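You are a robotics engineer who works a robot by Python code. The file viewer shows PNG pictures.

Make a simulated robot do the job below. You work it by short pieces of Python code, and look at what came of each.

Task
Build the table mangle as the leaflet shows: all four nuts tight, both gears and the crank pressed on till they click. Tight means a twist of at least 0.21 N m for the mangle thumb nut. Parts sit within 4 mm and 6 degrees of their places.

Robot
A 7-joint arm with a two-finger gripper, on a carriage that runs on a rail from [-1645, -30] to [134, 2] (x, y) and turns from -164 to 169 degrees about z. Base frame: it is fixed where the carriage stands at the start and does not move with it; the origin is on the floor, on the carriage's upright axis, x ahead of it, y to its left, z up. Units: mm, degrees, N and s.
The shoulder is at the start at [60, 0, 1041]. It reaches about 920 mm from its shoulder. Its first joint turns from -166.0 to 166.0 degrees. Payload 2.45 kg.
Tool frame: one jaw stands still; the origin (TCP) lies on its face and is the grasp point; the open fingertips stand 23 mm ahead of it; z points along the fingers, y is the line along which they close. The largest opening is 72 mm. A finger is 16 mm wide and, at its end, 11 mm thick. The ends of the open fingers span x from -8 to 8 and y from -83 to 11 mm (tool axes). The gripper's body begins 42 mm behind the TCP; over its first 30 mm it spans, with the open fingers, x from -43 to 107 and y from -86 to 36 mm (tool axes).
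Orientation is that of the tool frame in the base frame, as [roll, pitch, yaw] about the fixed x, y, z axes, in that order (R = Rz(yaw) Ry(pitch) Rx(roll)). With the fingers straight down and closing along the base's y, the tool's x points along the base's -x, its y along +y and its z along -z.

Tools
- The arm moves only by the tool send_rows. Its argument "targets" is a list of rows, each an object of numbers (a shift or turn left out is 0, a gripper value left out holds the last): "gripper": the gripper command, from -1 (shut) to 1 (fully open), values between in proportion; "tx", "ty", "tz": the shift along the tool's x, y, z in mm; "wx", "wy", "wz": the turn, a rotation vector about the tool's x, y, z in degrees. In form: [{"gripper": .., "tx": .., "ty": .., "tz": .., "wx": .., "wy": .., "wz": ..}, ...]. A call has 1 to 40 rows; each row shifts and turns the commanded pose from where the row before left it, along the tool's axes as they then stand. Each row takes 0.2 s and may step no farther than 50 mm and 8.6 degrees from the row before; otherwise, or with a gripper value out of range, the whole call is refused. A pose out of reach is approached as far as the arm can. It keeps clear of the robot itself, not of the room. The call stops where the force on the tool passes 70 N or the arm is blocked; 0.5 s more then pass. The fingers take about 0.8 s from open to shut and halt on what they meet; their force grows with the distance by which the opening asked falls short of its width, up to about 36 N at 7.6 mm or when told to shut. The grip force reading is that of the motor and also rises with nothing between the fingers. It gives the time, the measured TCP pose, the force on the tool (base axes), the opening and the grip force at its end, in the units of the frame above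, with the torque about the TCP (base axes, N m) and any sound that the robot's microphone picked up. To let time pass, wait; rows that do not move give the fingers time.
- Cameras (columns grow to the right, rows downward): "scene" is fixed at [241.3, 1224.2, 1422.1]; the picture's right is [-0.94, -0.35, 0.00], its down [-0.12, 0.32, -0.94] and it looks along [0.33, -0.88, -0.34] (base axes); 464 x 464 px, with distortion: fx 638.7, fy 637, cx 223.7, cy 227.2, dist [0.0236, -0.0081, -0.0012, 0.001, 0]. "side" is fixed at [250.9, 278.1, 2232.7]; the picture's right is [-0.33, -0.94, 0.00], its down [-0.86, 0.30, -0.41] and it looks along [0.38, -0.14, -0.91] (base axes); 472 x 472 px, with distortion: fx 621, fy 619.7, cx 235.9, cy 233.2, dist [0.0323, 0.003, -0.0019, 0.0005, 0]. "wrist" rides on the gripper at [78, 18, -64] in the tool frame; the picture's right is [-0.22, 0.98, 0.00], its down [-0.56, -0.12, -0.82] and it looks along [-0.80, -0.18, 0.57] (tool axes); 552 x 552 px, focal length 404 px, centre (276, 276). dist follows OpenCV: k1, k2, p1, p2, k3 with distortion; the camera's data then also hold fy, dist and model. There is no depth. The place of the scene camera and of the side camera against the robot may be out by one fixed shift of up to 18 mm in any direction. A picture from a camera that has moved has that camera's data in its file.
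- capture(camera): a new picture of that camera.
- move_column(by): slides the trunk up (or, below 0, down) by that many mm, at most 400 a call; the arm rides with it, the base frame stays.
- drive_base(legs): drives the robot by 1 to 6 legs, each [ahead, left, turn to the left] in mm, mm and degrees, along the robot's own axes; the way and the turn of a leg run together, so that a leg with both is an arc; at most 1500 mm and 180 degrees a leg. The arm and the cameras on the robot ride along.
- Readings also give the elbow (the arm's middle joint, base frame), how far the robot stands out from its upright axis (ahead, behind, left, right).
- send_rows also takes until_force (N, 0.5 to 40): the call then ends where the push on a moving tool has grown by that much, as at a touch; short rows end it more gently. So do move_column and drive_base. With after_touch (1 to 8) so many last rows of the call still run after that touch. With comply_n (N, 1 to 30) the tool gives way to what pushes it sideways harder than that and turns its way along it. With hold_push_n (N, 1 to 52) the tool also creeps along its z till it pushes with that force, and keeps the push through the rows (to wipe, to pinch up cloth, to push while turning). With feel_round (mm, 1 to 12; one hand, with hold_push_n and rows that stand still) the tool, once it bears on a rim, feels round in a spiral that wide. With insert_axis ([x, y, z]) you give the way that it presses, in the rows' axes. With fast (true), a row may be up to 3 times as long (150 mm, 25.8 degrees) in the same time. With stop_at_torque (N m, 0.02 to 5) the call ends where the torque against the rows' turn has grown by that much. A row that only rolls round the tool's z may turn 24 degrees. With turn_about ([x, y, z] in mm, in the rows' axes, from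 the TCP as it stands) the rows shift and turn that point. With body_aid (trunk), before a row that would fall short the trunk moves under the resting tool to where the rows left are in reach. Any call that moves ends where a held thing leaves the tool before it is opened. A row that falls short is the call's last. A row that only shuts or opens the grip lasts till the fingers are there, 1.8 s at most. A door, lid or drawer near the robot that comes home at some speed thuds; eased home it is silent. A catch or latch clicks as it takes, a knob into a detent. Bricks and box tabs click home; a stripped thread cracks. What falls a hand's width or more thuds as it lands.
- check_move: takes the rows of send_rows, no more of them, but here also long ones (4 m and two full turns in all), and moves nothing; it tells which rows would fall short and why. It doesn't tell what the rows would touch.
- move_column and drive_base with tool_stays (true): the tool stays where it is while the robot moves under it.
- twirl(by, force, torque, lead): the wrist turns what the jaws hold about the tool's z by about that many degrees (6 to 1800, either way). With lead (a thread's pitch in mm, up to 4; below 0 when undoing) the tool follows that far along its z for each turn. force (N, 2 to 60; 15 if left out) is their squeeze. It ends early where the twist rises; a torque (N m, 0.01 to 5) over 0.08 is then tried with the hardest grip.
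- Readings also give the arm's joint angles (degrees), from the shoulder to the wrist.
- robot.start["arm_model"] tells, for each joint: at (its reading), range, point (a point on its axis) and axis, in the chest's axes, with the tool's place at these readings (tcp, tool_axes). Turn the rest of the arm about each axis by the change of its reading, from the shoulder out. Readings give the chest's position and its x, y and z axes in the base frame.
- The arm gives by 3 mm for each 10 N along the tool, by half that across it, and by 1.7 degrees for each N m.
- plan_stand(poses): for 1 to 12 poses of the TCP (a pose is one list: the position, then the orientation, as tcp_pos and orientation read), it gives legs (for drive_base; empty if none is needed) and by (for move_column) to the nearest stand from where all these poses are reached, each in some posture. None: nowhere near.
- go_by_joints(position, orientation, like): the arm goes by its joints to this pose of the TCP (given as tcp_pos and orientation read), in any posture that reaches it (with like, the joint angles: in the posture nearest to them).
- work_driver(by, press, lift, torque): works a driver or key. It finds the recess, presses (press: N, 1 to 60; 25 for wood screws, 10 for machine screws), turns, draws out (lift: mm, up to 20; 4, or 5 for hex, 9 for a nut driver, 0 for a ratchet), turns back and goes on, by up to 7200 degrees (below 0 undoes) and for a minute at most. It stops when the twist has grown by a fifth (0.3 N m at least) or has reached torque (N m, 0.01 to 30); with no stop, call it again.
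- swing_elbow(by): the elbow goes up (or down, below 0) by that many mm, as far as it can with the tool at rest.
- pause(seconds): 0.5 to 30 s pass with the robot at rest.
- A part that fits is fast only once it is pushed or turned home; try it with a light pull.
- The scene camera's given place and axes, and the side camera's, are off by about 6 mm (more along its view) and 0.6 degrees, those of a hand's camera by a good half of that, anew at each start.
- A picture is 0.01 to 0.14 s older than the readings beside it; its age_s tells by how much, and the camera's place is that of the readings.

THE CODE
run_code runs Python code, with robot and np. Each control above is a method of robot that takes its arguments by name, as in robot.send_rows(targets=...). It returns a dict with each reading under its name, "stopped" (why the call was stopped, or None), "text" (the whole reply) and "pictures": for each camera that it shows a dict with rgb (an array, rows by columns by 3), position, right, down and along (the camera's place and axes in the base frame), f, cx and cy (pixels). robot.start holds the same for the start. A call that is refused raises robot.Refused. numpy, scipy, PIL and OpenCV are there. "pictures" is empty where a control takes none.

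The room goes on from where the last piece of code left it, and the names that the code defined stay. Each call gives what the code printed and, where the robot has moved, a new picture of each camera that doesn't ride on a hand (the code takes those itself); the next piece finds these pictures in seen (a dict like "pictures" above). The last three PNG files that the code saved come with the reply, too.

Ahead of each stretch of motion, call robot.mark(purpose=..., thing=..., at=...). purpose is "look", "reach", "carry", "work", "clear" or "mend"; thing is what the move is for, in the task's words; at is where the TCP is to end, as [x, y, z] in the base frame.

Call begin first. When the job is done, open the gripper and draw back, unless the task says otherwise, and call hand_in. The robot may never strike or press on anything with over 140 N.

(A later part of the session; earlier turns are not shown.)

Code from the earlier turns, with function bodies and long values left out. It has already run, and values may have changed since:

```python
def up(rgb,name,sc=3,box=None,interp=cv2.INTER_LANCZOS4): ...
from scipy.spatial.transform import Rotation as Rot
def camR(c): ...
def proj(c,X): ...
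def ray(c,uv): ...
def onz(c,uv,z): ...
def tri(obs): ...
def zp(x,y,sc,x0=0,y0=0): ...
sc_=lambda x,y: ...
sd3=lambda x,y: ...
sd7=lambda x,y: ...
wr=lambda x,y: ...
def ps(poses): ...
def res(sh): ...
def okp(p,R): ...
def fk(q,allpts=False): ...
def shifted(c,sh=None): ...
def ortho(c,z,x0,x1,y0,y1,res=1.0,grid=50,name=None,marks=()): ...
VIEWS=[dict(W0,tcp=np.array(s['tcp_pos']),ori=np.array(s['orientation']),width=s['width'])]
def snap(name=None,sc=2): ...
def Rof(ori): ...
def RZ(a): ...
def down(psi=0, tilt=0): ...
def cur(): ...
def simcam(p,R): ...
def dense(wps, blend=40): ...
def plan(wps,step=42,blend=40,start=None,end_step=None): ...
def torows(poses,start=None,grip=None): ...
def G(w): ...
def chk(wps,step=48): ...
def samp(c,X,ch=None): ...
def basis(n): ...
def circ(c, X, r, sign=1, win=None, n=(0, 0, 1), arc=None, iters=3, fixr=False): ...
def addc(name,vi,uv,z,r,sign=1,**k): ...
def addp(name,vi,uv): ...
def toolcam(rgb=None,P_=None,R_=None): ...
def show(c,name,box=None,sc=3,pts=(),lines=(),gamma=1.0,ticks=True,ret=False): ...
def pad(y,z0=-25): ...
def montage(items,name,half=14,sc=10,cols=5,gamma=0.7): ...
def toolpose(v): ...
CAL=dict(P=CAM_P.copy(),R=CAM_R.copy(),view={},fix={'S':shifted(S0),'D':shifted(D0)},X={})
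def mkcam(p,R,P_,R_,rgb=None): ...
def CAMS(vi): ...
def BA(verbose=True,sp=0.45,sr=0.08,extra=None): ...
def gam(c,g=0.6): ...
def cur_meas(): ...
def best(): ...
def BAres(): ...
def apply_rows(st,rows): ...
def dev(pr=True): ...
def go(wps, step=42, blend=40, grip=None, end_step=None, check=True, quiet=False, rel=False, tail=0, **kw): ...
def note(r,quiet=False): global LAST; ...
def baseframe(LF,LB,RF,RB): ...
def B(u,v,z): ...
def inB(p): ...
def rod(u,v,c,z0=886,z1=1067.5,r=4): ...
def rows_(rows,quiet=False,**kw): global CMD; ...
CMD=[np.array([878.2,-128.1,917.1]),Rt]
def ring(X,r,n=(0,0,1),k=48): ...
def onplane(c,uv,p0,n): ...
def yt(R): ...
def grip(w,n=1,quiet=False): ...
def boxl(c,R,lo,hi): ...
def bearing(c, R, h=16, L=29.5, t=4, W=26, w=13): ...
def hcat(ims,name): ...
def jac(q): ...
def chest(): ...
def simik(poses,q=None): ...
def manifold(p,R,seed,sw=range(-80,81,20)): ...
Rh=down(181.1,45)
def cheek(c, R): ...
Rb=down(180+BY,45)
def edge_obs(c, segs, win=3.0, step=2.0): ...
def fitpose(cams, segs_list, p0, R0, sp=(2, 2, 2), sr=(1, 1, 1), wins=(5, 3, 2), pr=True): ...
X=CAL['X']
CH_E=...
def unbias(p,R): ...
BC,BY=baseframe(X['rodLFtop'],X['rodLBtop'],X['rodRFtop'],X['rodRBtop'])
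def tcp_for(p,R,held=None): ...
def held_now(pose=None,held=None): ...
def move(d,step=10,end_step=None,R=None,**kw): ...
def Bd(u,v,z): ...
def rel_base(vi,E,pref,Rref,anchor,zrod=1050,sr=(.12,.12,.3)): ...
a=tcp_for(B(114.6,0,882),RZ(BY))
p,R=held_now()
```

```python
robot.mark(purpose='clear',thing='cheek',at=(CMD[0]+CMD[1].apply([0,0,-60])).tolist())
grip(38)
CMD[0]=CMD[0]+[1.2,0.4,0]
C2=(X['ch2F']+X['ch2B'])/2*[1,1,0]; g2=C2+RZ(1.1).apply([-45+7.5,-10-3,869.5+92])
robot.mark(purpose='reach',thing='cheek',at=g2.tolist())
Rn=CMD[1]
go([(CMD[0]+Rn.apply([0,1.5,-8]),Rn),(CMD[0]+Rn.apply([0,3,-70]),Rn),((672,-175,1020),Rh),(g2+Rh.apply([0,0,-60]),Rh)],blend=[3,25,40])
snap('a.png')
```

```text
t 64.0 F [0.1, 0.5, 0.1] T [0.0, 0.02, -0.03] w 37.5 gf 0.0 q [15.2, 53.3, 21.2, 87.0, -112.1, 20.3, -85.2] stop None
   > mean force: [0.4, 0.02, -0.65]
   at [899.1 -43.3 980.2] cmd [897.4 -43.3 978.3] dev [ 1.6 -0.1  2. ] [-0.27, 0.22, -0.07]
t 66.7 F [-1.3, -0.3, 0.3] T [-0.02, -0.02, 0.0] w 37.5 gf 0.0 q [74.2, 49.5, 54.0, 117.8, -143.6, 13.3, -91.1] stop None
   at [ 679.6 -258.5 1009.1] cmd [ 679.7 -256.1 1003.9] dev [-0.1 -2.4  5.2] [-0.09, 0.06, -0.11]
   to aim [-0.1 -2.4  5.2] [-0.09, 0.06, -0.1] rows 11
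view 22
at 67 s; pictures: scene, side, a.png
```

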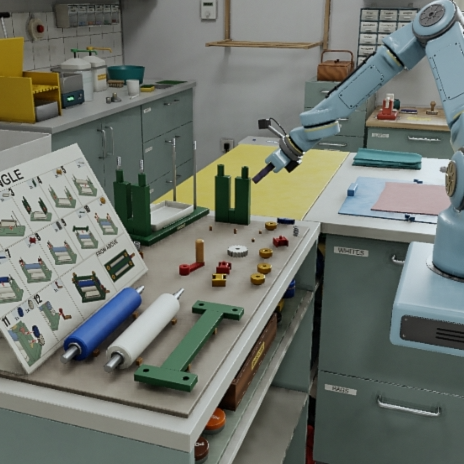

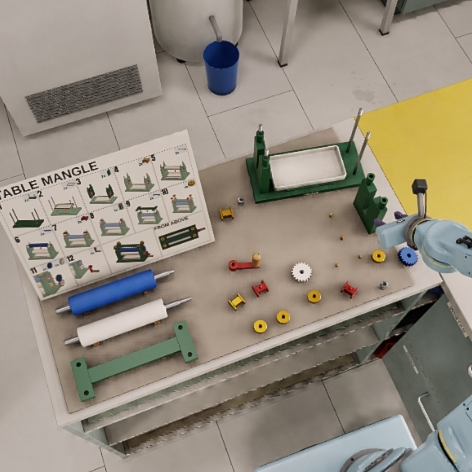

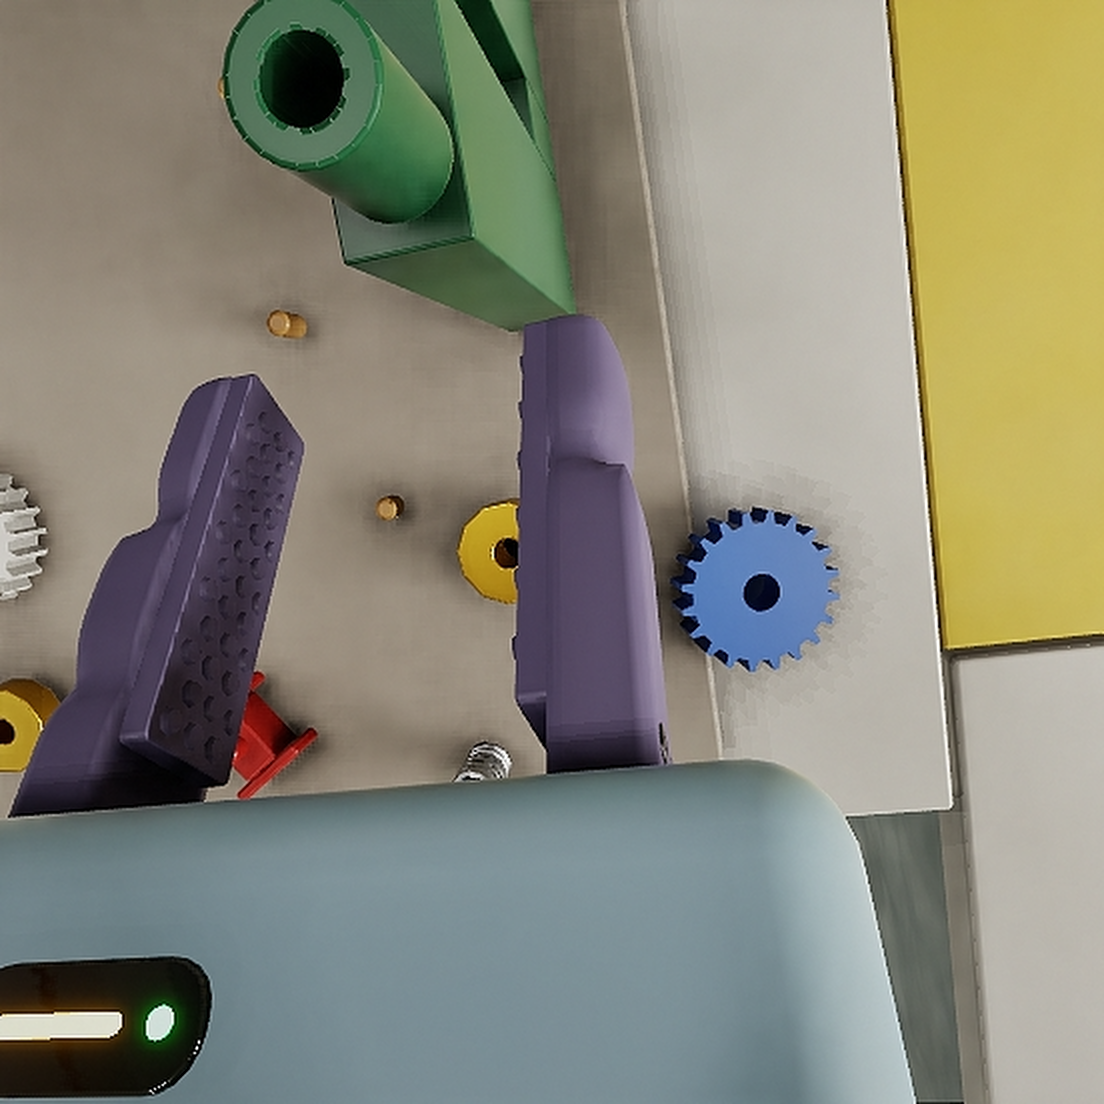

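```python
CMD[0]=CMD[0]+[0,-1,3.7]
addc('ch2F',22,wr(302,77),1019.3,8.6,sign=0,win=1.2); addc('bgear',22,wr(761,592),877.2,5); addp('pegc1F',22,wr(279,324))
addp('pegc1F',19,wr(1000,700)); addp('pegc1B',19,wr(964,574)); addp('peg1',19,wr(941,825)); addp('pegc1F',20,wr(1026,726)); addp('pegc1B',20,wr(989,591)); addp('peg1',20,wr(963,860))
BAres(); X=CAL['X']; print(X['pegc1F'],X['pegc1B'],X['ch2F'])
C2=(X['ch2F']+X['ch2B'])/2*[1,1,0]; g2=C2+RZ(1.1).apply([-45+7.5,-10-3,869.5+92])
go([(g2+Rh.apply([0,0,-14]),Rh),(g2+RZ(1.1).apply([0,1.2,0]),Rh)],step=18,blend=5)
p,R=best(); print('in cheek frame',RZ(1.1).inv().apply(p-C2))
snap('a.png'); VA=len(VIEWS)-1
```

```text
ch2F 22 [ 727.6 -242.1 1019.3] r 8.79 e 0.29 moved [-1.3  1.3]
bgear 22 [ 631.3 -295.5  877.2] r 5.23 e 0.14 moved [0.1 0. ]
cost 156.9 dof 231 mount [-1.82, 1.95, 0.7, -0.24, -0.18, -0.15] sd [0.2, 0.23, 0.45, 0.05, 0.05, 0.05] fing [-0.31, -0.12, 0.68, 1.07]
0 rms 0.20 [-0.04, 0.33, -0.24, 0.01, 0.04, 0.03] []
1 rms 0.21 [0.57, 0.26, -0.13, -0.0, -0.02, 0.04] []
2 rms 0.30 [-0.37, -0.55, 0.38, -0.06, 0.0, -0.02] []
3 rms 0.23 [0.08, 0.46, 0.42, 0.03, 0.0, -0.01] []
4 rms 0.29 [0.54, 0.46, -0.09, 0.02, -0.05, 0.01] []
5 rms 0.17 [0.15, -0.52, 0.03, -0.0, -0.01, -0.02] []
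6 rms 0.08 [-0.29, -0.1, -0.03, 0.0, 0.0, 0.04] []
7 rms 0.11 [-0.13, -0.1, -0.07, -0.02, 0.0, 0.05] []
9 rms 0.17 [-0.05, -0.61, -0.02, 0.08, -0.02, -0.03] []
11 rms 0.28 [-0.33, 0.03, 0.09, -0.0, -0.01, 0.02] []
12 rms 0.30 [-0.27, -0.11, -0.21, -0.07, -0.01, 0.09] []
15 rms 0.25 [0.61, -0.23, 0.31, -0.02, 0.0, -0.03] []
16 rms 0.13 [-0.2, -0.08, -0.13, 0.02, -0.02, 0.04] []
18 rms 0.11 [0.07, 0.3, -0.02, 0.05, -0.02, -0.05] []
19 rms 0.13 [0.03, 0.2, -0.04, 0.04, -0.01, -0.02] []
20 rms 0.19 [-0.22, 0.28, 0.09, 0.03, 0.04, -0.05] []
22 rms 0.10 [-0.17, -0.04, -0.32, 0.0, -0.01, -0.03] []
S rms 0.39  [('hub', [1.6, -0.0]), ('matFR', [-0.2, 1.2])]
D rms 0.28  []
F rms 0.21  
[ 725.6 -167.5  880. ] [ 790.8 -164.7  885.1] [ 727.2 -242.2 1019.2]
t 68.0 F [1.0, 0.5, 0.0] T [0.0, 0.02, -0.02] w 37.5 gf 0.1 q [67.3, 57.6, 51.1, 111.2, -146.3, 17.5, -92.7] stop None
   at [ 722.  -252.4  960.7] cmd [ 722.2 -254.1  961.5] dev [-0.2  1.7 -0.8] [-0.09, 0.09, -0.14]
   to aim [-0.2  1.7 -0.8] [-0.09, 0.09, -0.14] rows 5
in cheek frame [-37.7 -10.1 960.7]
view 23
at 68 s; pictures: scene, side, a.png
```

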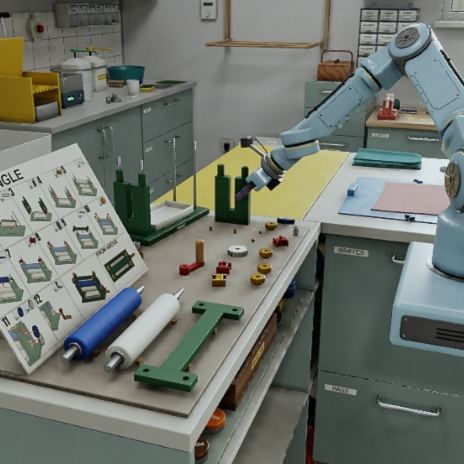

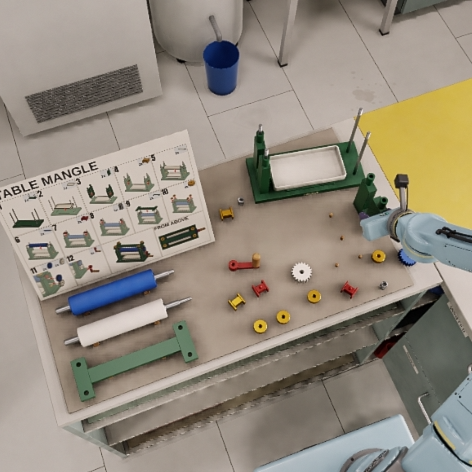

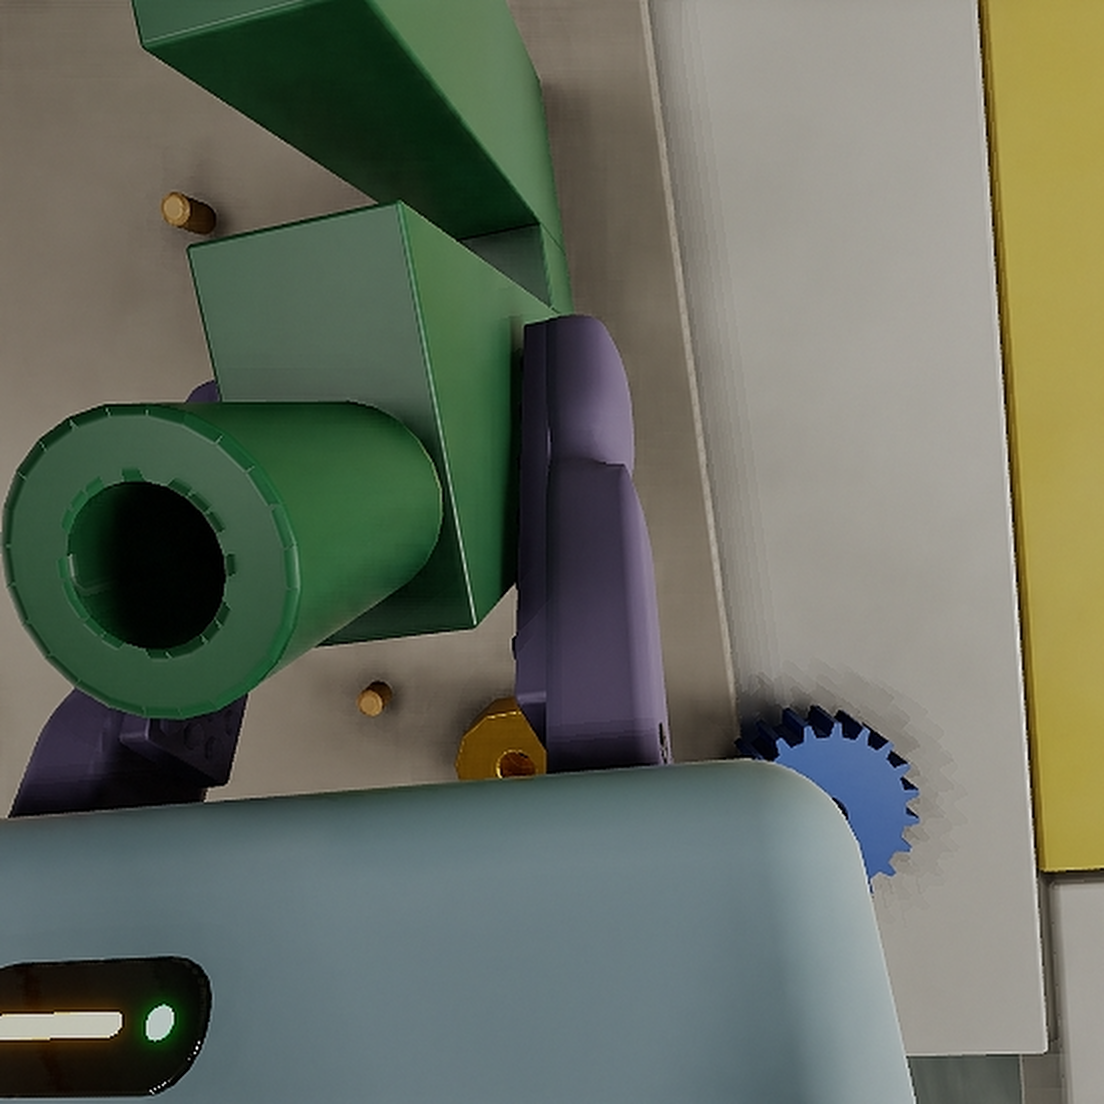

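```python
grip(0)
hv=B(-115-9.5+24,-36.5,1068.3+13+91.5)
robot.mark(purpose='carry',thing='cheek',at=B(-124.5,-36.5,979).tolist())
go([(CMD[0]+[0,0,70],Rh),((752,-247,1168),down(177,45)),(hv,Rb)],blend=[25,45])
snap('a.png'); VB=len(VIEWS)-1
```

```text
t 68.8 F [-0.2, 0.6, 0.1] T [0.01, -0.09, 0.03] w 19.7 gf 35.5 q [67.3, 57.7, 51.1, 111.3, -146.4, 17.5, -92.7] stop None
   > mean force: [-0.35, 0.24, -0.03]
   at [ 721.8 -252.2  960.8] cmd [ 722.2 -254.1  961.5] dev [-0.4  2.  -0.7] [-0.03, 0.08, -0.07]
t 71.3 F [0.5, -0.3, -7.6] T [-0.03, 0.26, 0.02] w 19.7 gf 35.6 q [16.4, 39.4, -10.1, 74.1, -136.4, -31.2, -31.5] stop None
   at [ 869.3 -245.2 1172.3] cmd [ 867.6 -246.  1172.8] dev [ 1.7  0.8 -0.5] [-0.23, 0.52, 0.19]
   to aim [ 1.7  0.8 -0.5] [-0.23, 0.52, 0.19] rows 10
view 24
at 71 s; pictures: scene, side, a.png
```

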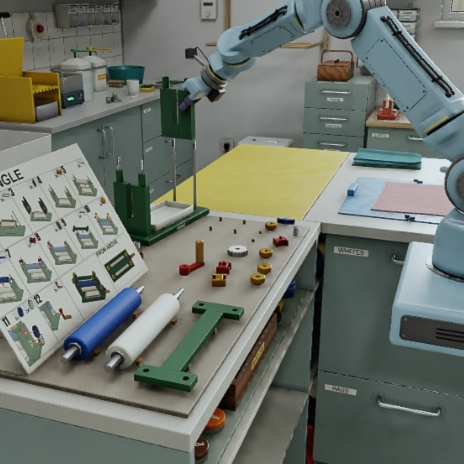

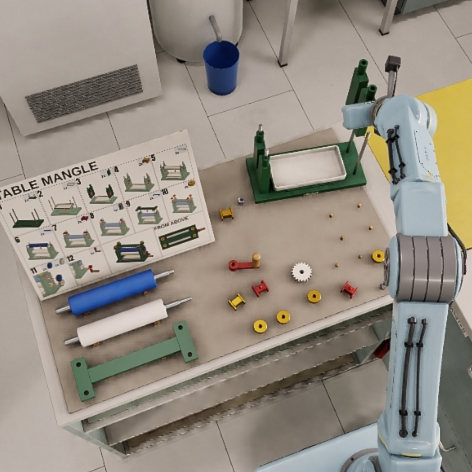

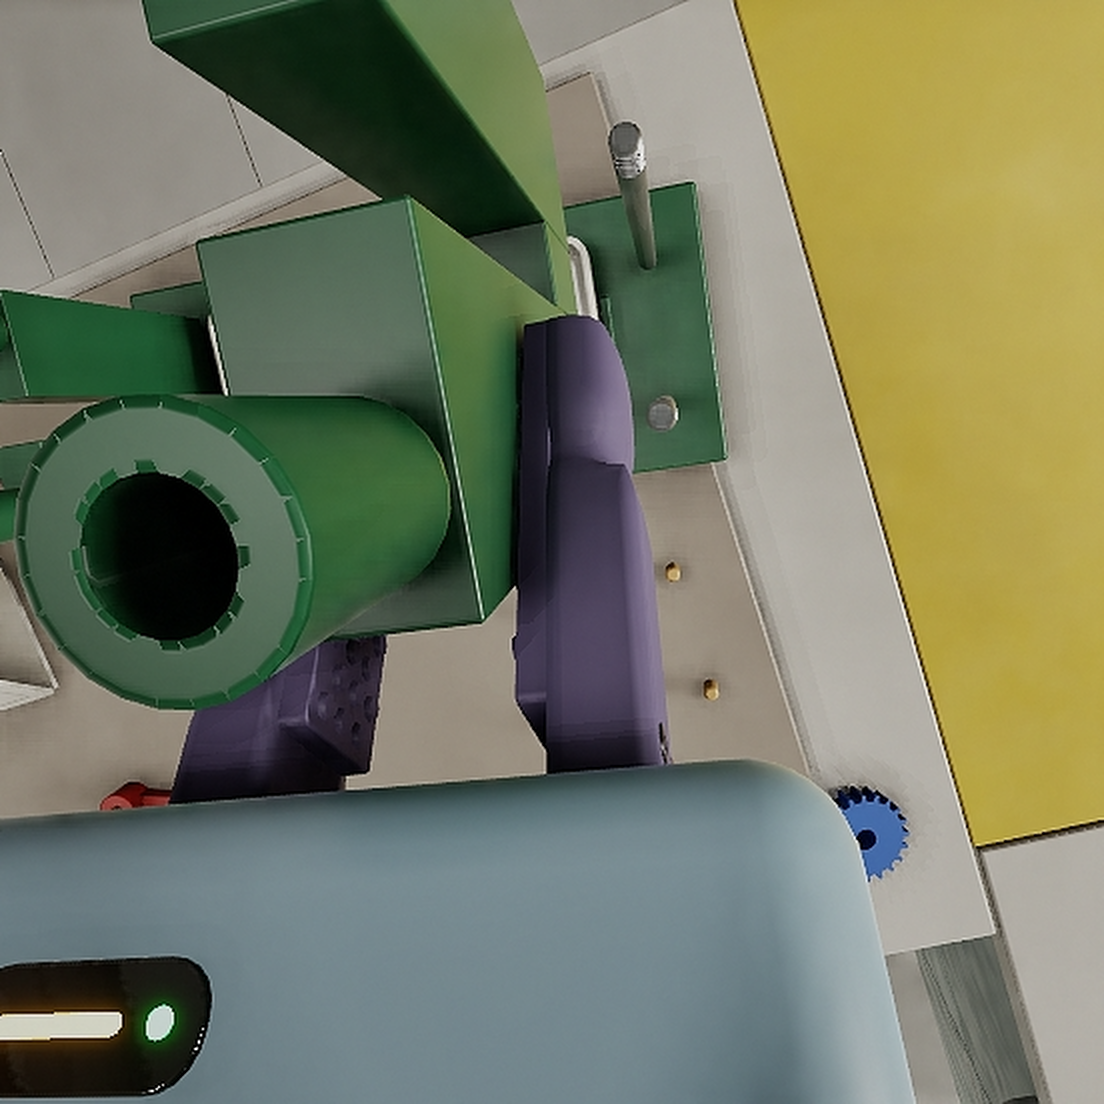

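```python
c=CAMS(VB)
for n,uv in (('rodRBtop',(626,140)),('rodRFtop',(663,413))):
    Y,r_,e=circ(c,onz(c,wr(*uv),1068.5),3.7,0,win=1); print(n,Y,inB(Y),r_,e)
pA,RA=fitpose(CAMS(VA),CH_E,C2+[1,0.2,869.9],RZ(0.5))
print('standing, unbiased',unbias(pA,RA)[0],unbias(pA,RA)[1].as_euler('xyz',degrees=True).round(2).tolist(),C2)
pB,RB=fitpose(c,CH_E,*held_now((c['tp'],c['tR'])),wins=(8,5,3,2)); p,R=unbias(pB,RB)
HELD=(c['tR'].inv().apply(p-c['tp']),c['tR'].inv()*R); print(HELD[0].round(2).tolist(),HELD[1].as_euler('xyz',degrees=True).round(2).tolist())
BASE_R=[[[-61,-136,887],[-61,-115,887]],[[61,-136,887],[61,-112,887]],[[-58,-138,887],[58,-138,887]]]
pb24,Rb24=fitpose(c,BASE_R,BC,RZ(BY),sp=(2,2,.3),sr=(.02,.02,.3))
show(c,'a.png',(0,0,400,380),4,lines=cheek(p,R)+[ring(B(-115,32,1068.5),4),ring(B(-115,-32,1068.5),4),[B(-100,-61,887),B(-138,-61,887),B(-138,61,887),B(-100,61,887)]],gamma=0.6)
```

```text
rodRBtop [ 934.4 -271.  1068.5] [-114.7   33.4 1068.5] 3.963620842970534 0.1438074597229102
rodRFtop [ 871.4 -262.  1068.5] [-115.7  -30.2 1068.5] 3.5827943187308757 0.22627613274644487
  edges [-0.0, -1.2, 0.1, -0.0, -0.4, 0.0, -0.1, -0.2, -0.0, -1.1, -0.4, 0.0, 0.2]
  shift [-2.27, 0.28, -0.97, -0.28, 0.78, 0.86] sd [0.15, 0.1, 0.09, 0.06, 0.08, 0.11]
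standing, unbiased [ 757.2 -241.4  868.3] [-0.47, 1.18, 1.91] [ 759.5 -241.6    0. ]
  edges [0.1, -0.1, 0.4, -1.6, 0.1, -0.2, 0.2, 1.4, -0.1, -0.6, 0.1, -0.6, 1.2]
  shift [1.24, 0.07, 2.22, 0.08, -0.47, -0.46] sd [0.15, 0.1, 0.06, 0.06, 0.06, 0.1]
[-38.48, -10.09, 90.47] [-179.96, -44.97, 0.09]
  edges [0.1, -1.6, -0.0]
  shift [0.78, -0.52, 0.02, 0.0, 0.0, 0.12] sd [0.69, 0.37, 0.3, 0.02, 0.02, 0.21]
at 71 s; pictures: a.png
```

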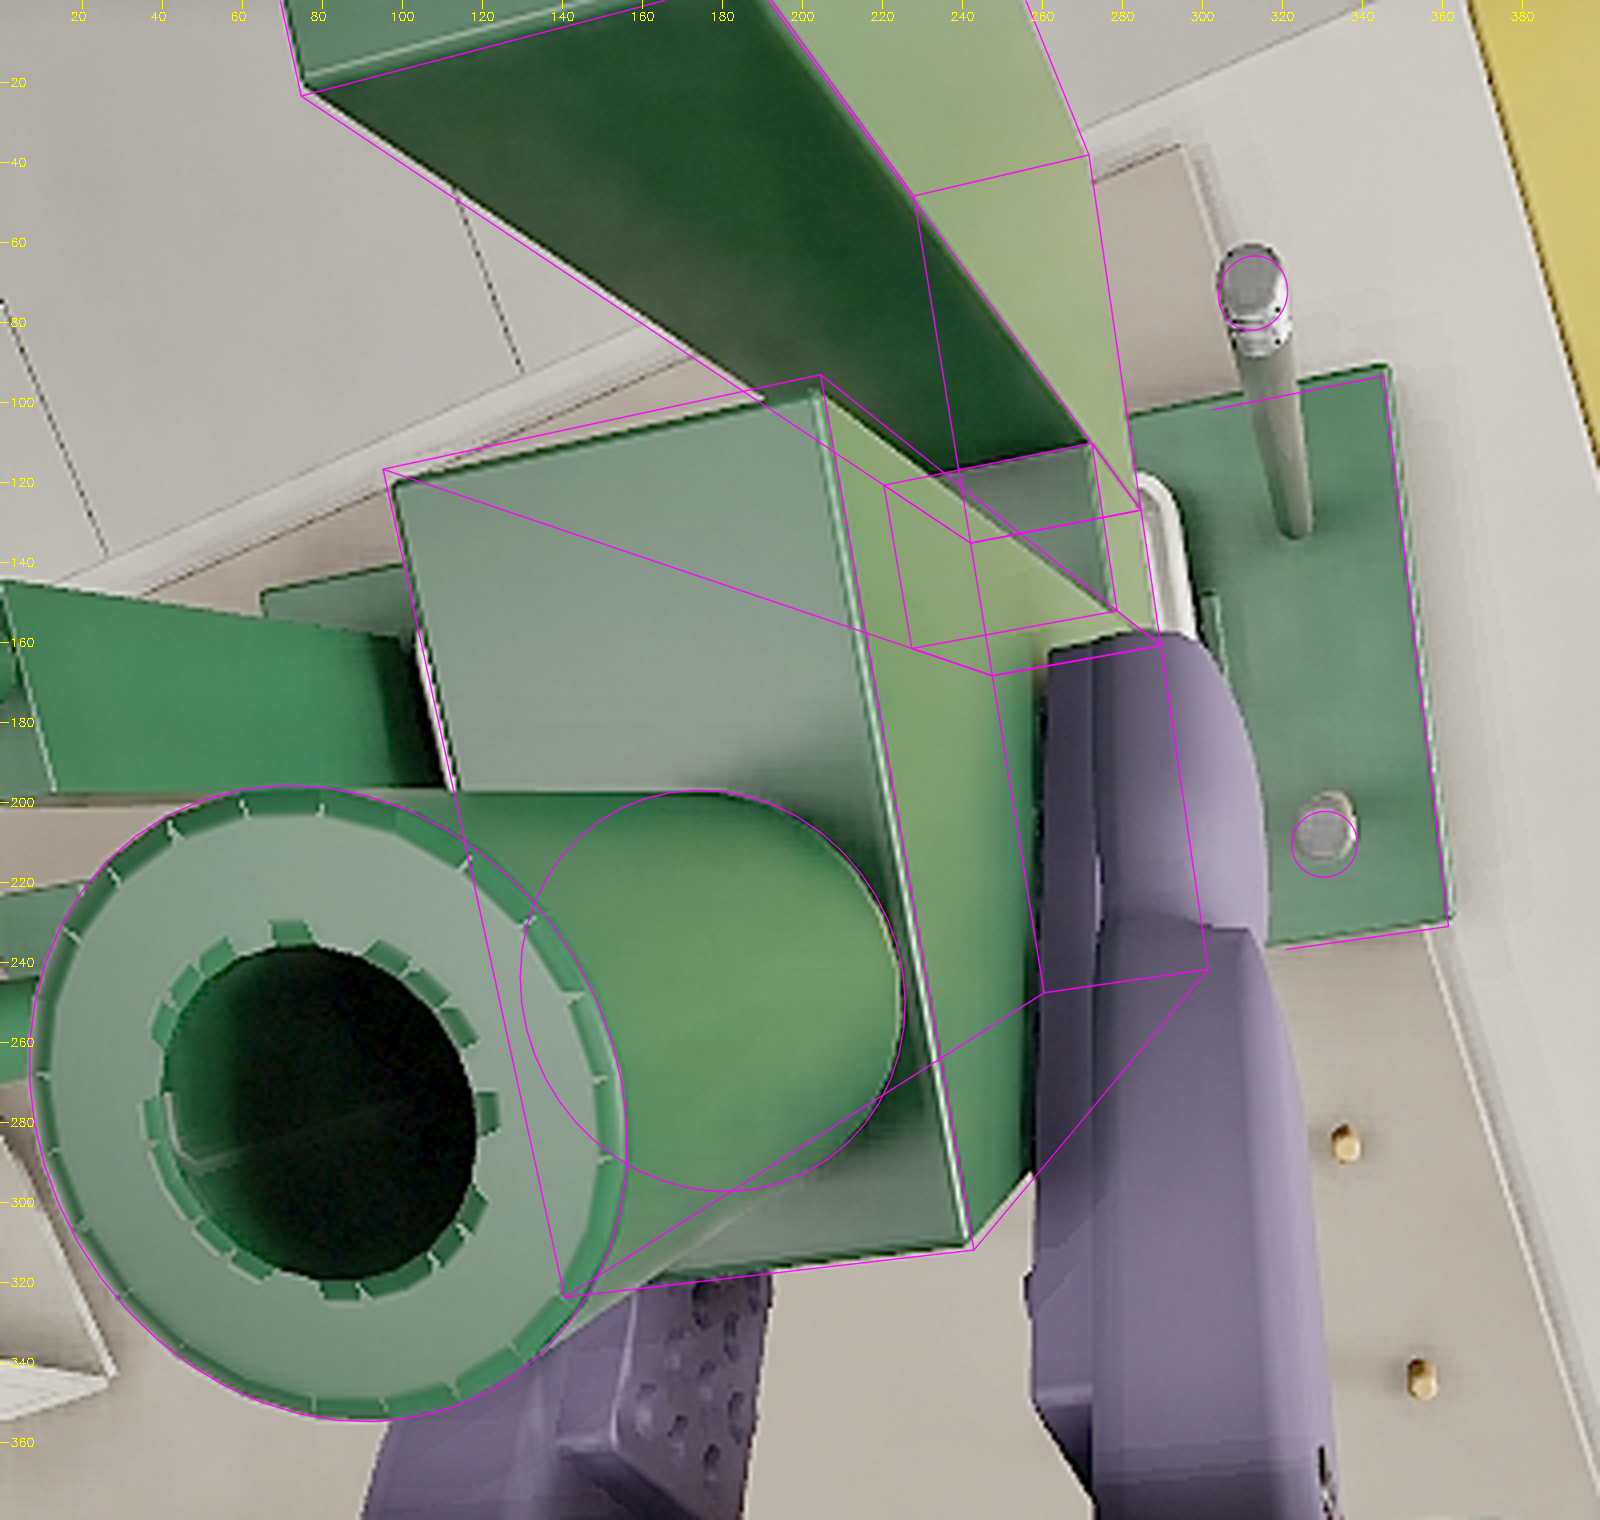

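```python
tgt=B(-115.3,1.3,1074.5); Rq=RZ(-8.9)
go([tcp_for(tgt+Bd(-0.8,-0.4,5),Rq),tcp_for(tgt+Bd(-0.8,-0.4,0),Rq)],step=10,blend=4,rel=True,end_step=2)
snap('a.png')
q,R=rel_base(len(VIEWS)-1,BASE_R[2:]+[[[-61,-136,887],[-61,-130,887]],[[61,-136,887],[61,-125,887]]],pb24,Rb24,None,sr=(.06,.06,.15)); print(inB(q).round(2).tolist(),(RZ(BY).inv()*R).as_euler('xyz',degrees=True).round(2).tolist())
p,R=held_now(); print('by readings',inB(p))
```

```text
t 72.5 F [-0.1, -0.4, -7.2] T [-0.01, 0.26, 0.04] w 19.7 gf 35.4 q [20.5, 40.3, -7.6, 73.9, -134.3, -30.2, -36.2] stop None
   at [ 864.2 -270.4 1165. ] cmd [ 862.6 -272.2 1166.1] dev [ 1.6  1.8 -1.1] [-0.25, 0.14, -0.1]
   to aim [-0.1  1.1 -0.7] [-0.02, -0.39, -0.28] rows 4
view 25
[-116.52, 0.28, 1074.0] [0.06, -0.4, -0.18]
by readings [-115.2    1.3 1074.1]
at 72 s; pictures: scene, side, a.png
```

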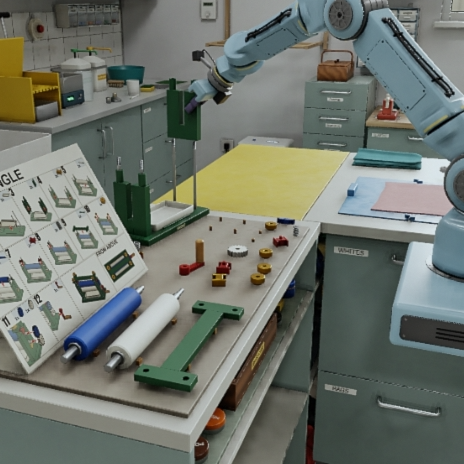

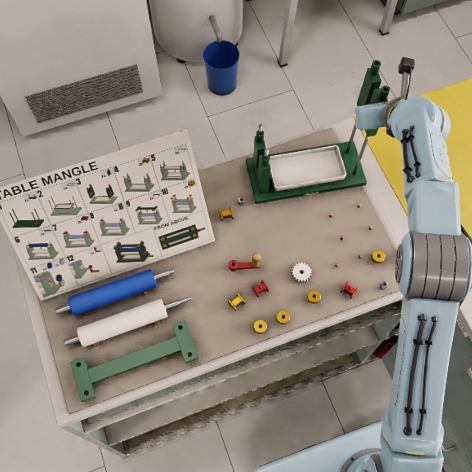

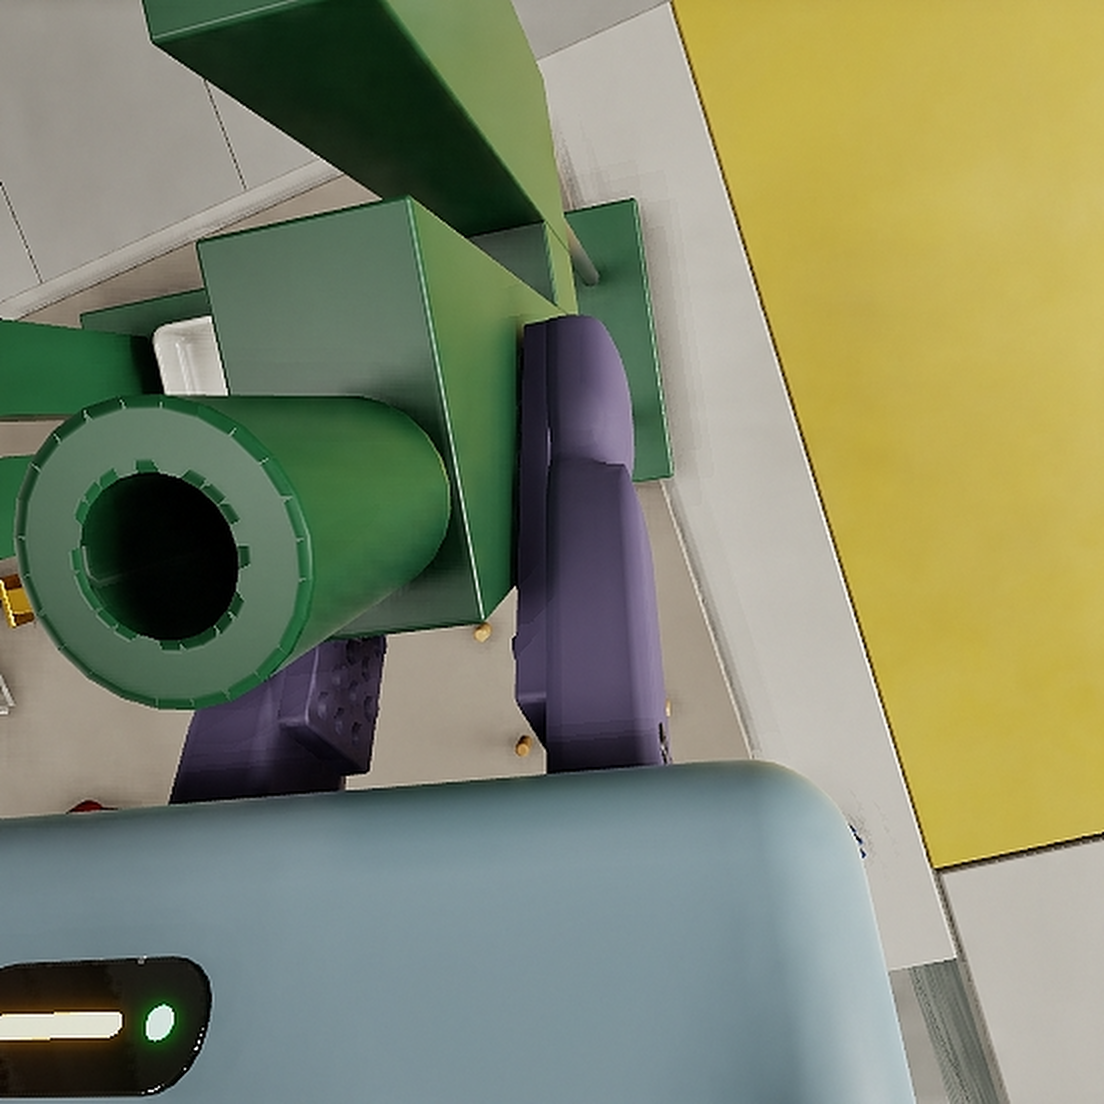

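```python
go([(CMD[0]+Bd(1.2,0.7,-2.5),CMD[1]),(CMD[0]+Bd(1.2,0.7,-34),CMD[1])],step=3.5,end_step=3,blend=1,until_force=6)
p,R=held_now(); print('cheek in base',inB(p),(RZ(BY).inv()*R).as_euler('xyz',degrees=True).round(2).tolist())
snap()
BASE_R2=BASE_R[2:]+[[[-61,-136,887],[-61,-130,887]],[[61,-136,887],[61,-125,887]]]
q,R=rel_base(len(VIEWS)-1,BASE_R2,pb24,Rb24,None,sr=(.06,.06,.15)); print(inB(q).round(2).tolist())
```

```text
t 74.8 F [-0.1, 0.2, -7.7] T [0.04, 0.3, 0.06] w 19.7 gf 35.7 q [22.4, 41.3, -4.2, 76.2, -134.2, -25.9, -40.1] stop stopped in row 9: the force on the tool changed by as much as was asked; the commanded pose now lies on the row's line, as far along as the tool got
   > stopped in row 9: the force on the tool changed by as much as was asked; the commanded pose now lies on the row's line, as far along as the tool got
   at [ 862.8 -271.  1139.9] cmd [ 863.5 -271.1 1139.9] dev [-0.7  0.1  0. ] [0.02, -0.2, 0.14]
   to aim [-0.7  0.1  7.8] [0.02, -0.2, 0.14] rows 10
cheek in base [-115.4    0.4 1049.2] [0.37, -0.67, 0.09]
view 26
[-116.01, 0.26, 1049.14]
at 75 s; pictures: scene, side
```

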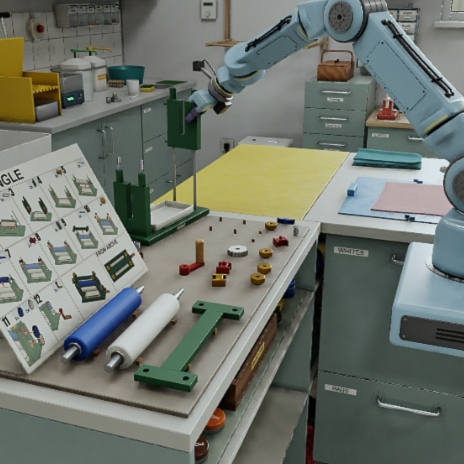

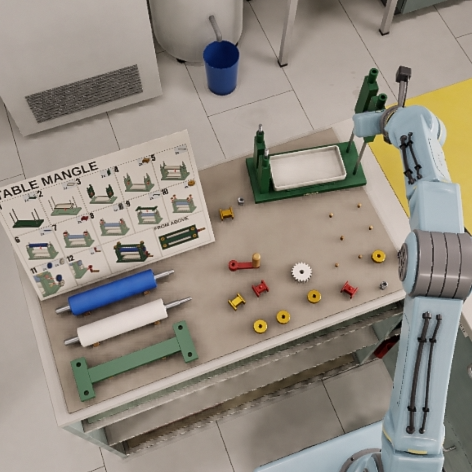

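```python
p,R=best(); pc,Rc_=held_now((p,R))
Rn=Rot.from_rotvec(0.5*(RZ(BY)*Rc_.inv()).as_rotvec())*Rc_
a=tcp_for(pc+Bd(0.6,1.0,0.5),Rn)
go([a,(a[0]+[0,0,-12],a[1])],step=2.5,end_step=2.5,blend=0.5,rel=True,until_force=9)
p,R=held_now(); print('cheek in base',inB(p),(RZ(BY).inv()*R).as_euler('xyz',degrees=True).round(2).tolist())
```

```text
t 77.1 F [-1.9, 0.3, -7.8] T [-0.02, 0.37, 0.01] w 19.7 gf 35.9 q [21.8, 42.2, -4.8, 75.9, -134.2, -25.9, -40.0] stop None
   at [ 865.7 -270.2 1130.4] cmd [ 865.1 -270.5 1128.6] dev [0.6 0.2 1.8] [0.07, 0.09, 0.11]
   to aim [1.2 0.1 1.8] [0.05, 0.29, -0.03] rows 6
cheek in base [-114.5    2.2 1039.2] [0.18, -0.05, 0.01]
at 77 s; pictures: scene, side
```

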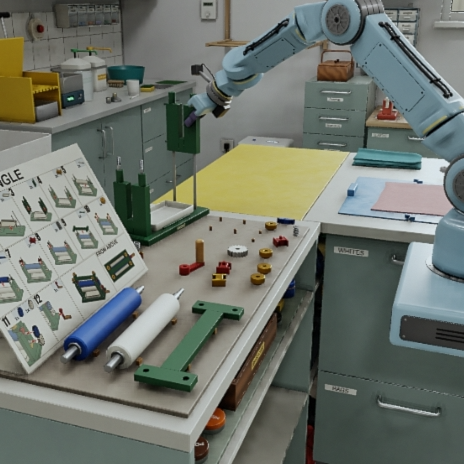

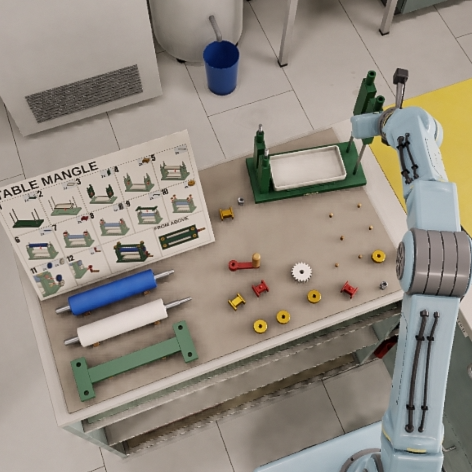

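```python
go([(CMD[0]+Bd(0,-0.5,-15),CMD[1]),(CMD[0]+Bd(0,-0.3,-146),CMD[1])],step=12,end_step=4,until_force=16)
p,R=held_now(); print('cheek in base',inB(p),(RZ(BY).inv()*R).as_euler('xyz',degrees=True).round(2).tolist())
```

```text
t 82.8 F [1.0, -2.2, -2.0] T [0.06, 0.26, 0.01] w 19.7 gf 35.4 q [30.2, 50.3, 9.8, 81.9, -131.2, -7.8, -60.4] stop stopped in row 12: the force on the tool changed by as much as was asked; the commanded pose now lies on the row's line, as far along as the tool got
   > stopped in row 12: the force on the tool changed by as much as was asked; the commanded pose now lies on the row's line, as far along as the tool got
   at [ 863.5 -269.  1019.1] cmd [ 864.8 -270.4 1019.1] dev [-1.2  1.4 -0. ] [-0.06, -0.02, -0.22]
   to aim [-1.3  1.4 36.4] [-0.06, -0.02, -0.22] rows 13
cheek in base [-114.     0.1  928. ] [0.08, -0.17, -0.31]
at 83 s; pictures: scene, side
```

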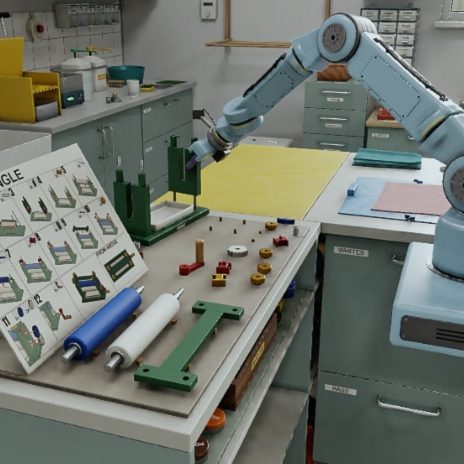

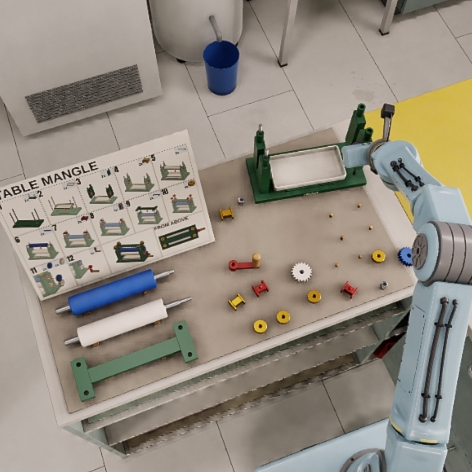

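```python
go([(CMD[0]+Bd(-0.9,1.0,0.5),CMD[1]),(CMD[0]+Bd(-0.9,1.0,-12),CMD[1])],step=2.5,end_step=2.5,blend=0.5,until_force=14)
p,R=held_now(); print('cheek in base',inB(p),(RZ(BY).inv()*R).as_euler('xyz',degrees=True).round(2).tolist())
```

```text
t 84.5 F [0.8, 0.9, -7.4] T [-0.03, 0.29, 0.14] w 19.7 gf 36.7 q [30.3, 50.7, 9.9, 81.5, -131.0, -8.0, -60.8] stop stopped in row 6: the force on the tool changed by as much as was asked; the commanded pose now lies on the row's line, as far along as the tool got
   > stopped in row 6: the force on the tool changed by as much as was asked; the commanded pose now lies on the row's line, as far along as the tool got
   at [ 865.6 -269.6 1016. ] cmd [ 865.6 -271.5 1016. ] dev [-0.1  1.9  0. ] [-0.07, -0.1, 0.01]
   to aim [-0.1  1.9  8.9] [-0.07, -0.1, 0.01] rows 6
cheek in base [-114.1    2.3  924.9] [0.08, -0.25, -0.09]
at 84 s; pictures: scene, side
```

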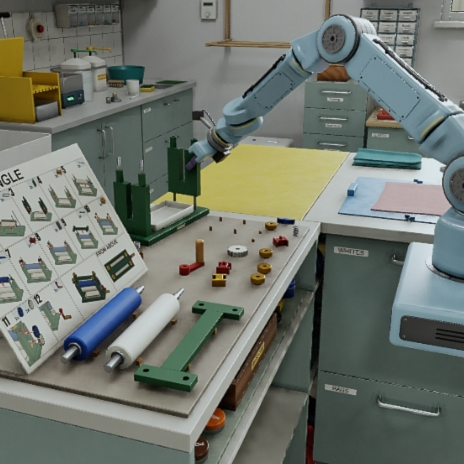

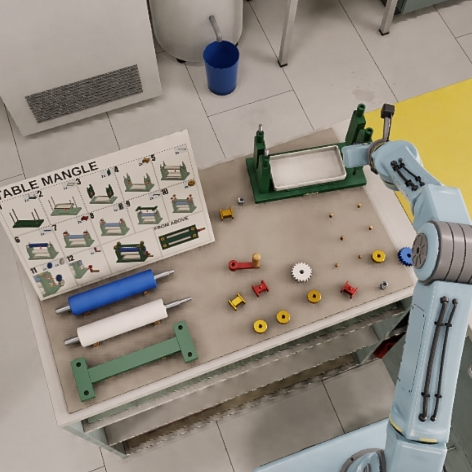

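```python
go([(CMD[0]+Bd(0,-0.2,-41),CMD[1])],step=8,end_step=2,until_force=16,tail=2)
p,R=held_now(); print('cheek in base',inB(p),(RZ(BY).inv()*R).as_euler('xyz',degrees=True).round(2).tolist())
snap('a.png')
```

```text
t 86.6 F [0.9, -0.8, 0.3] T [0.06, 0.25, 0.01] w 19.7 gf 36.2 q [34.4, 54.9, 17.0, 82.1, -133.0, -1.3, -66.8] stop None
   > mean force: [0.16, -0.17, -0.3]
   at [ 864.1 -269.4  978.7] cmd [ 865.4 -271.4  975. ] dev [-1.3  2.   3.7] [-0.14, -0.19, -0.07]
   to aim [-1.3  2.   3.7] [-0.14, -0.19, -0.07] rows 8
cheek in base [-114.3    1.   887.7] [0.02, -0.35, -0.17]
view 27
at 87 s; pictures: scene, side, a.png
```

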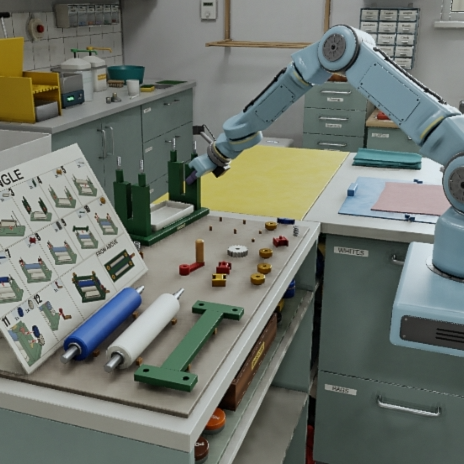

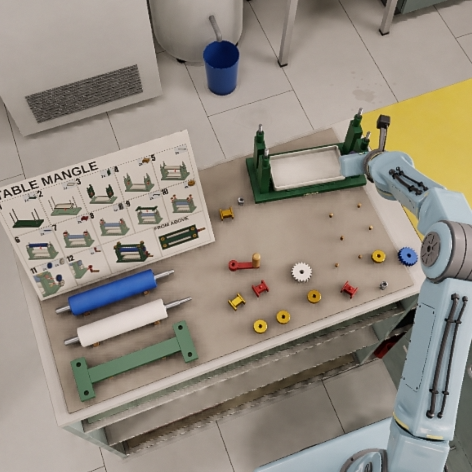

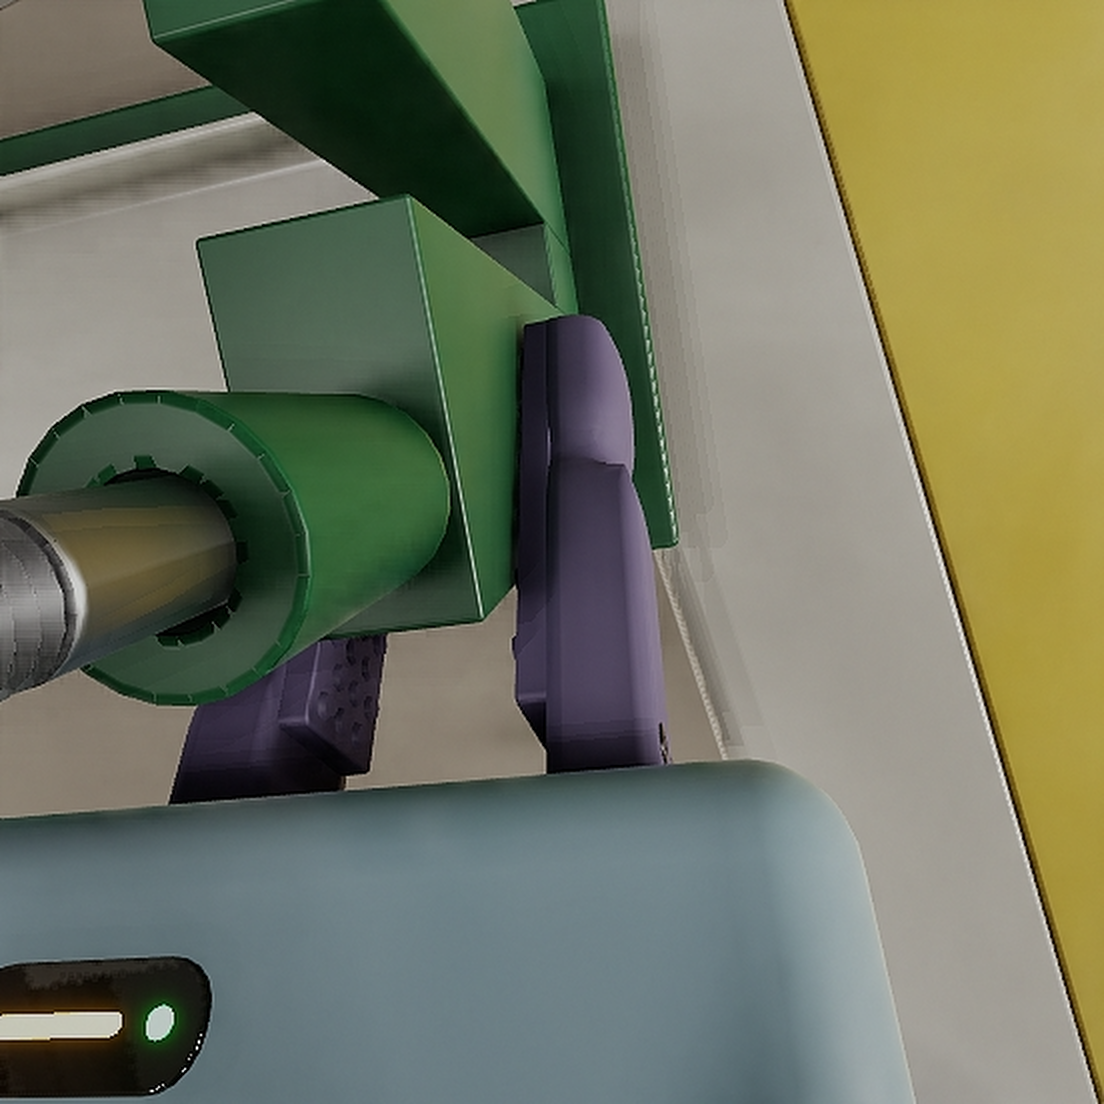

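```python
robot.mark(purpose='work',thing='base',at=(CMD[0]+Bd(-11,-19,0)).tolist())
CMD[0]=CMD[0]+[-0.6,1.0,0]
go([(CMD[0]+Bd(-11,-19,0),RZ(-2.5)*CMD[1])],step=4,end_step=3,until_force=32,tail=2)
p,R=held_now(); print('cheek in base',inB(p),(RZ(BY).inv()*R).as_euler('xyz',degrees=True).round(2).tolist())
snap('a.png')
```

```text
t 88.4 F [21.3, 9.7, 1.0] T [-0.14, -0.06, -0.02] w 19.7 gf 34.9 q [38.0, 54.3, 22.1, 86.0, -135.1, 4.3, -69.0] stop None
   > mean force: [21.48, 9.57, 0.93]
   at [ 853.7 -269.2  978.4] cmd [ 844.3 -278.3  975. ] dev [9.4 9.1 3.4] [-0.1, -0.9, 0.66]
   to aim [9.4 9.1 3.4] [-0.1, -0.9, 0.66] rows 8
cheek in base [-116.6   -7.9  887.9] [0.21, -1.04, -1.94]
view 28
at 88 s; pictures: scene, side, a.png
```

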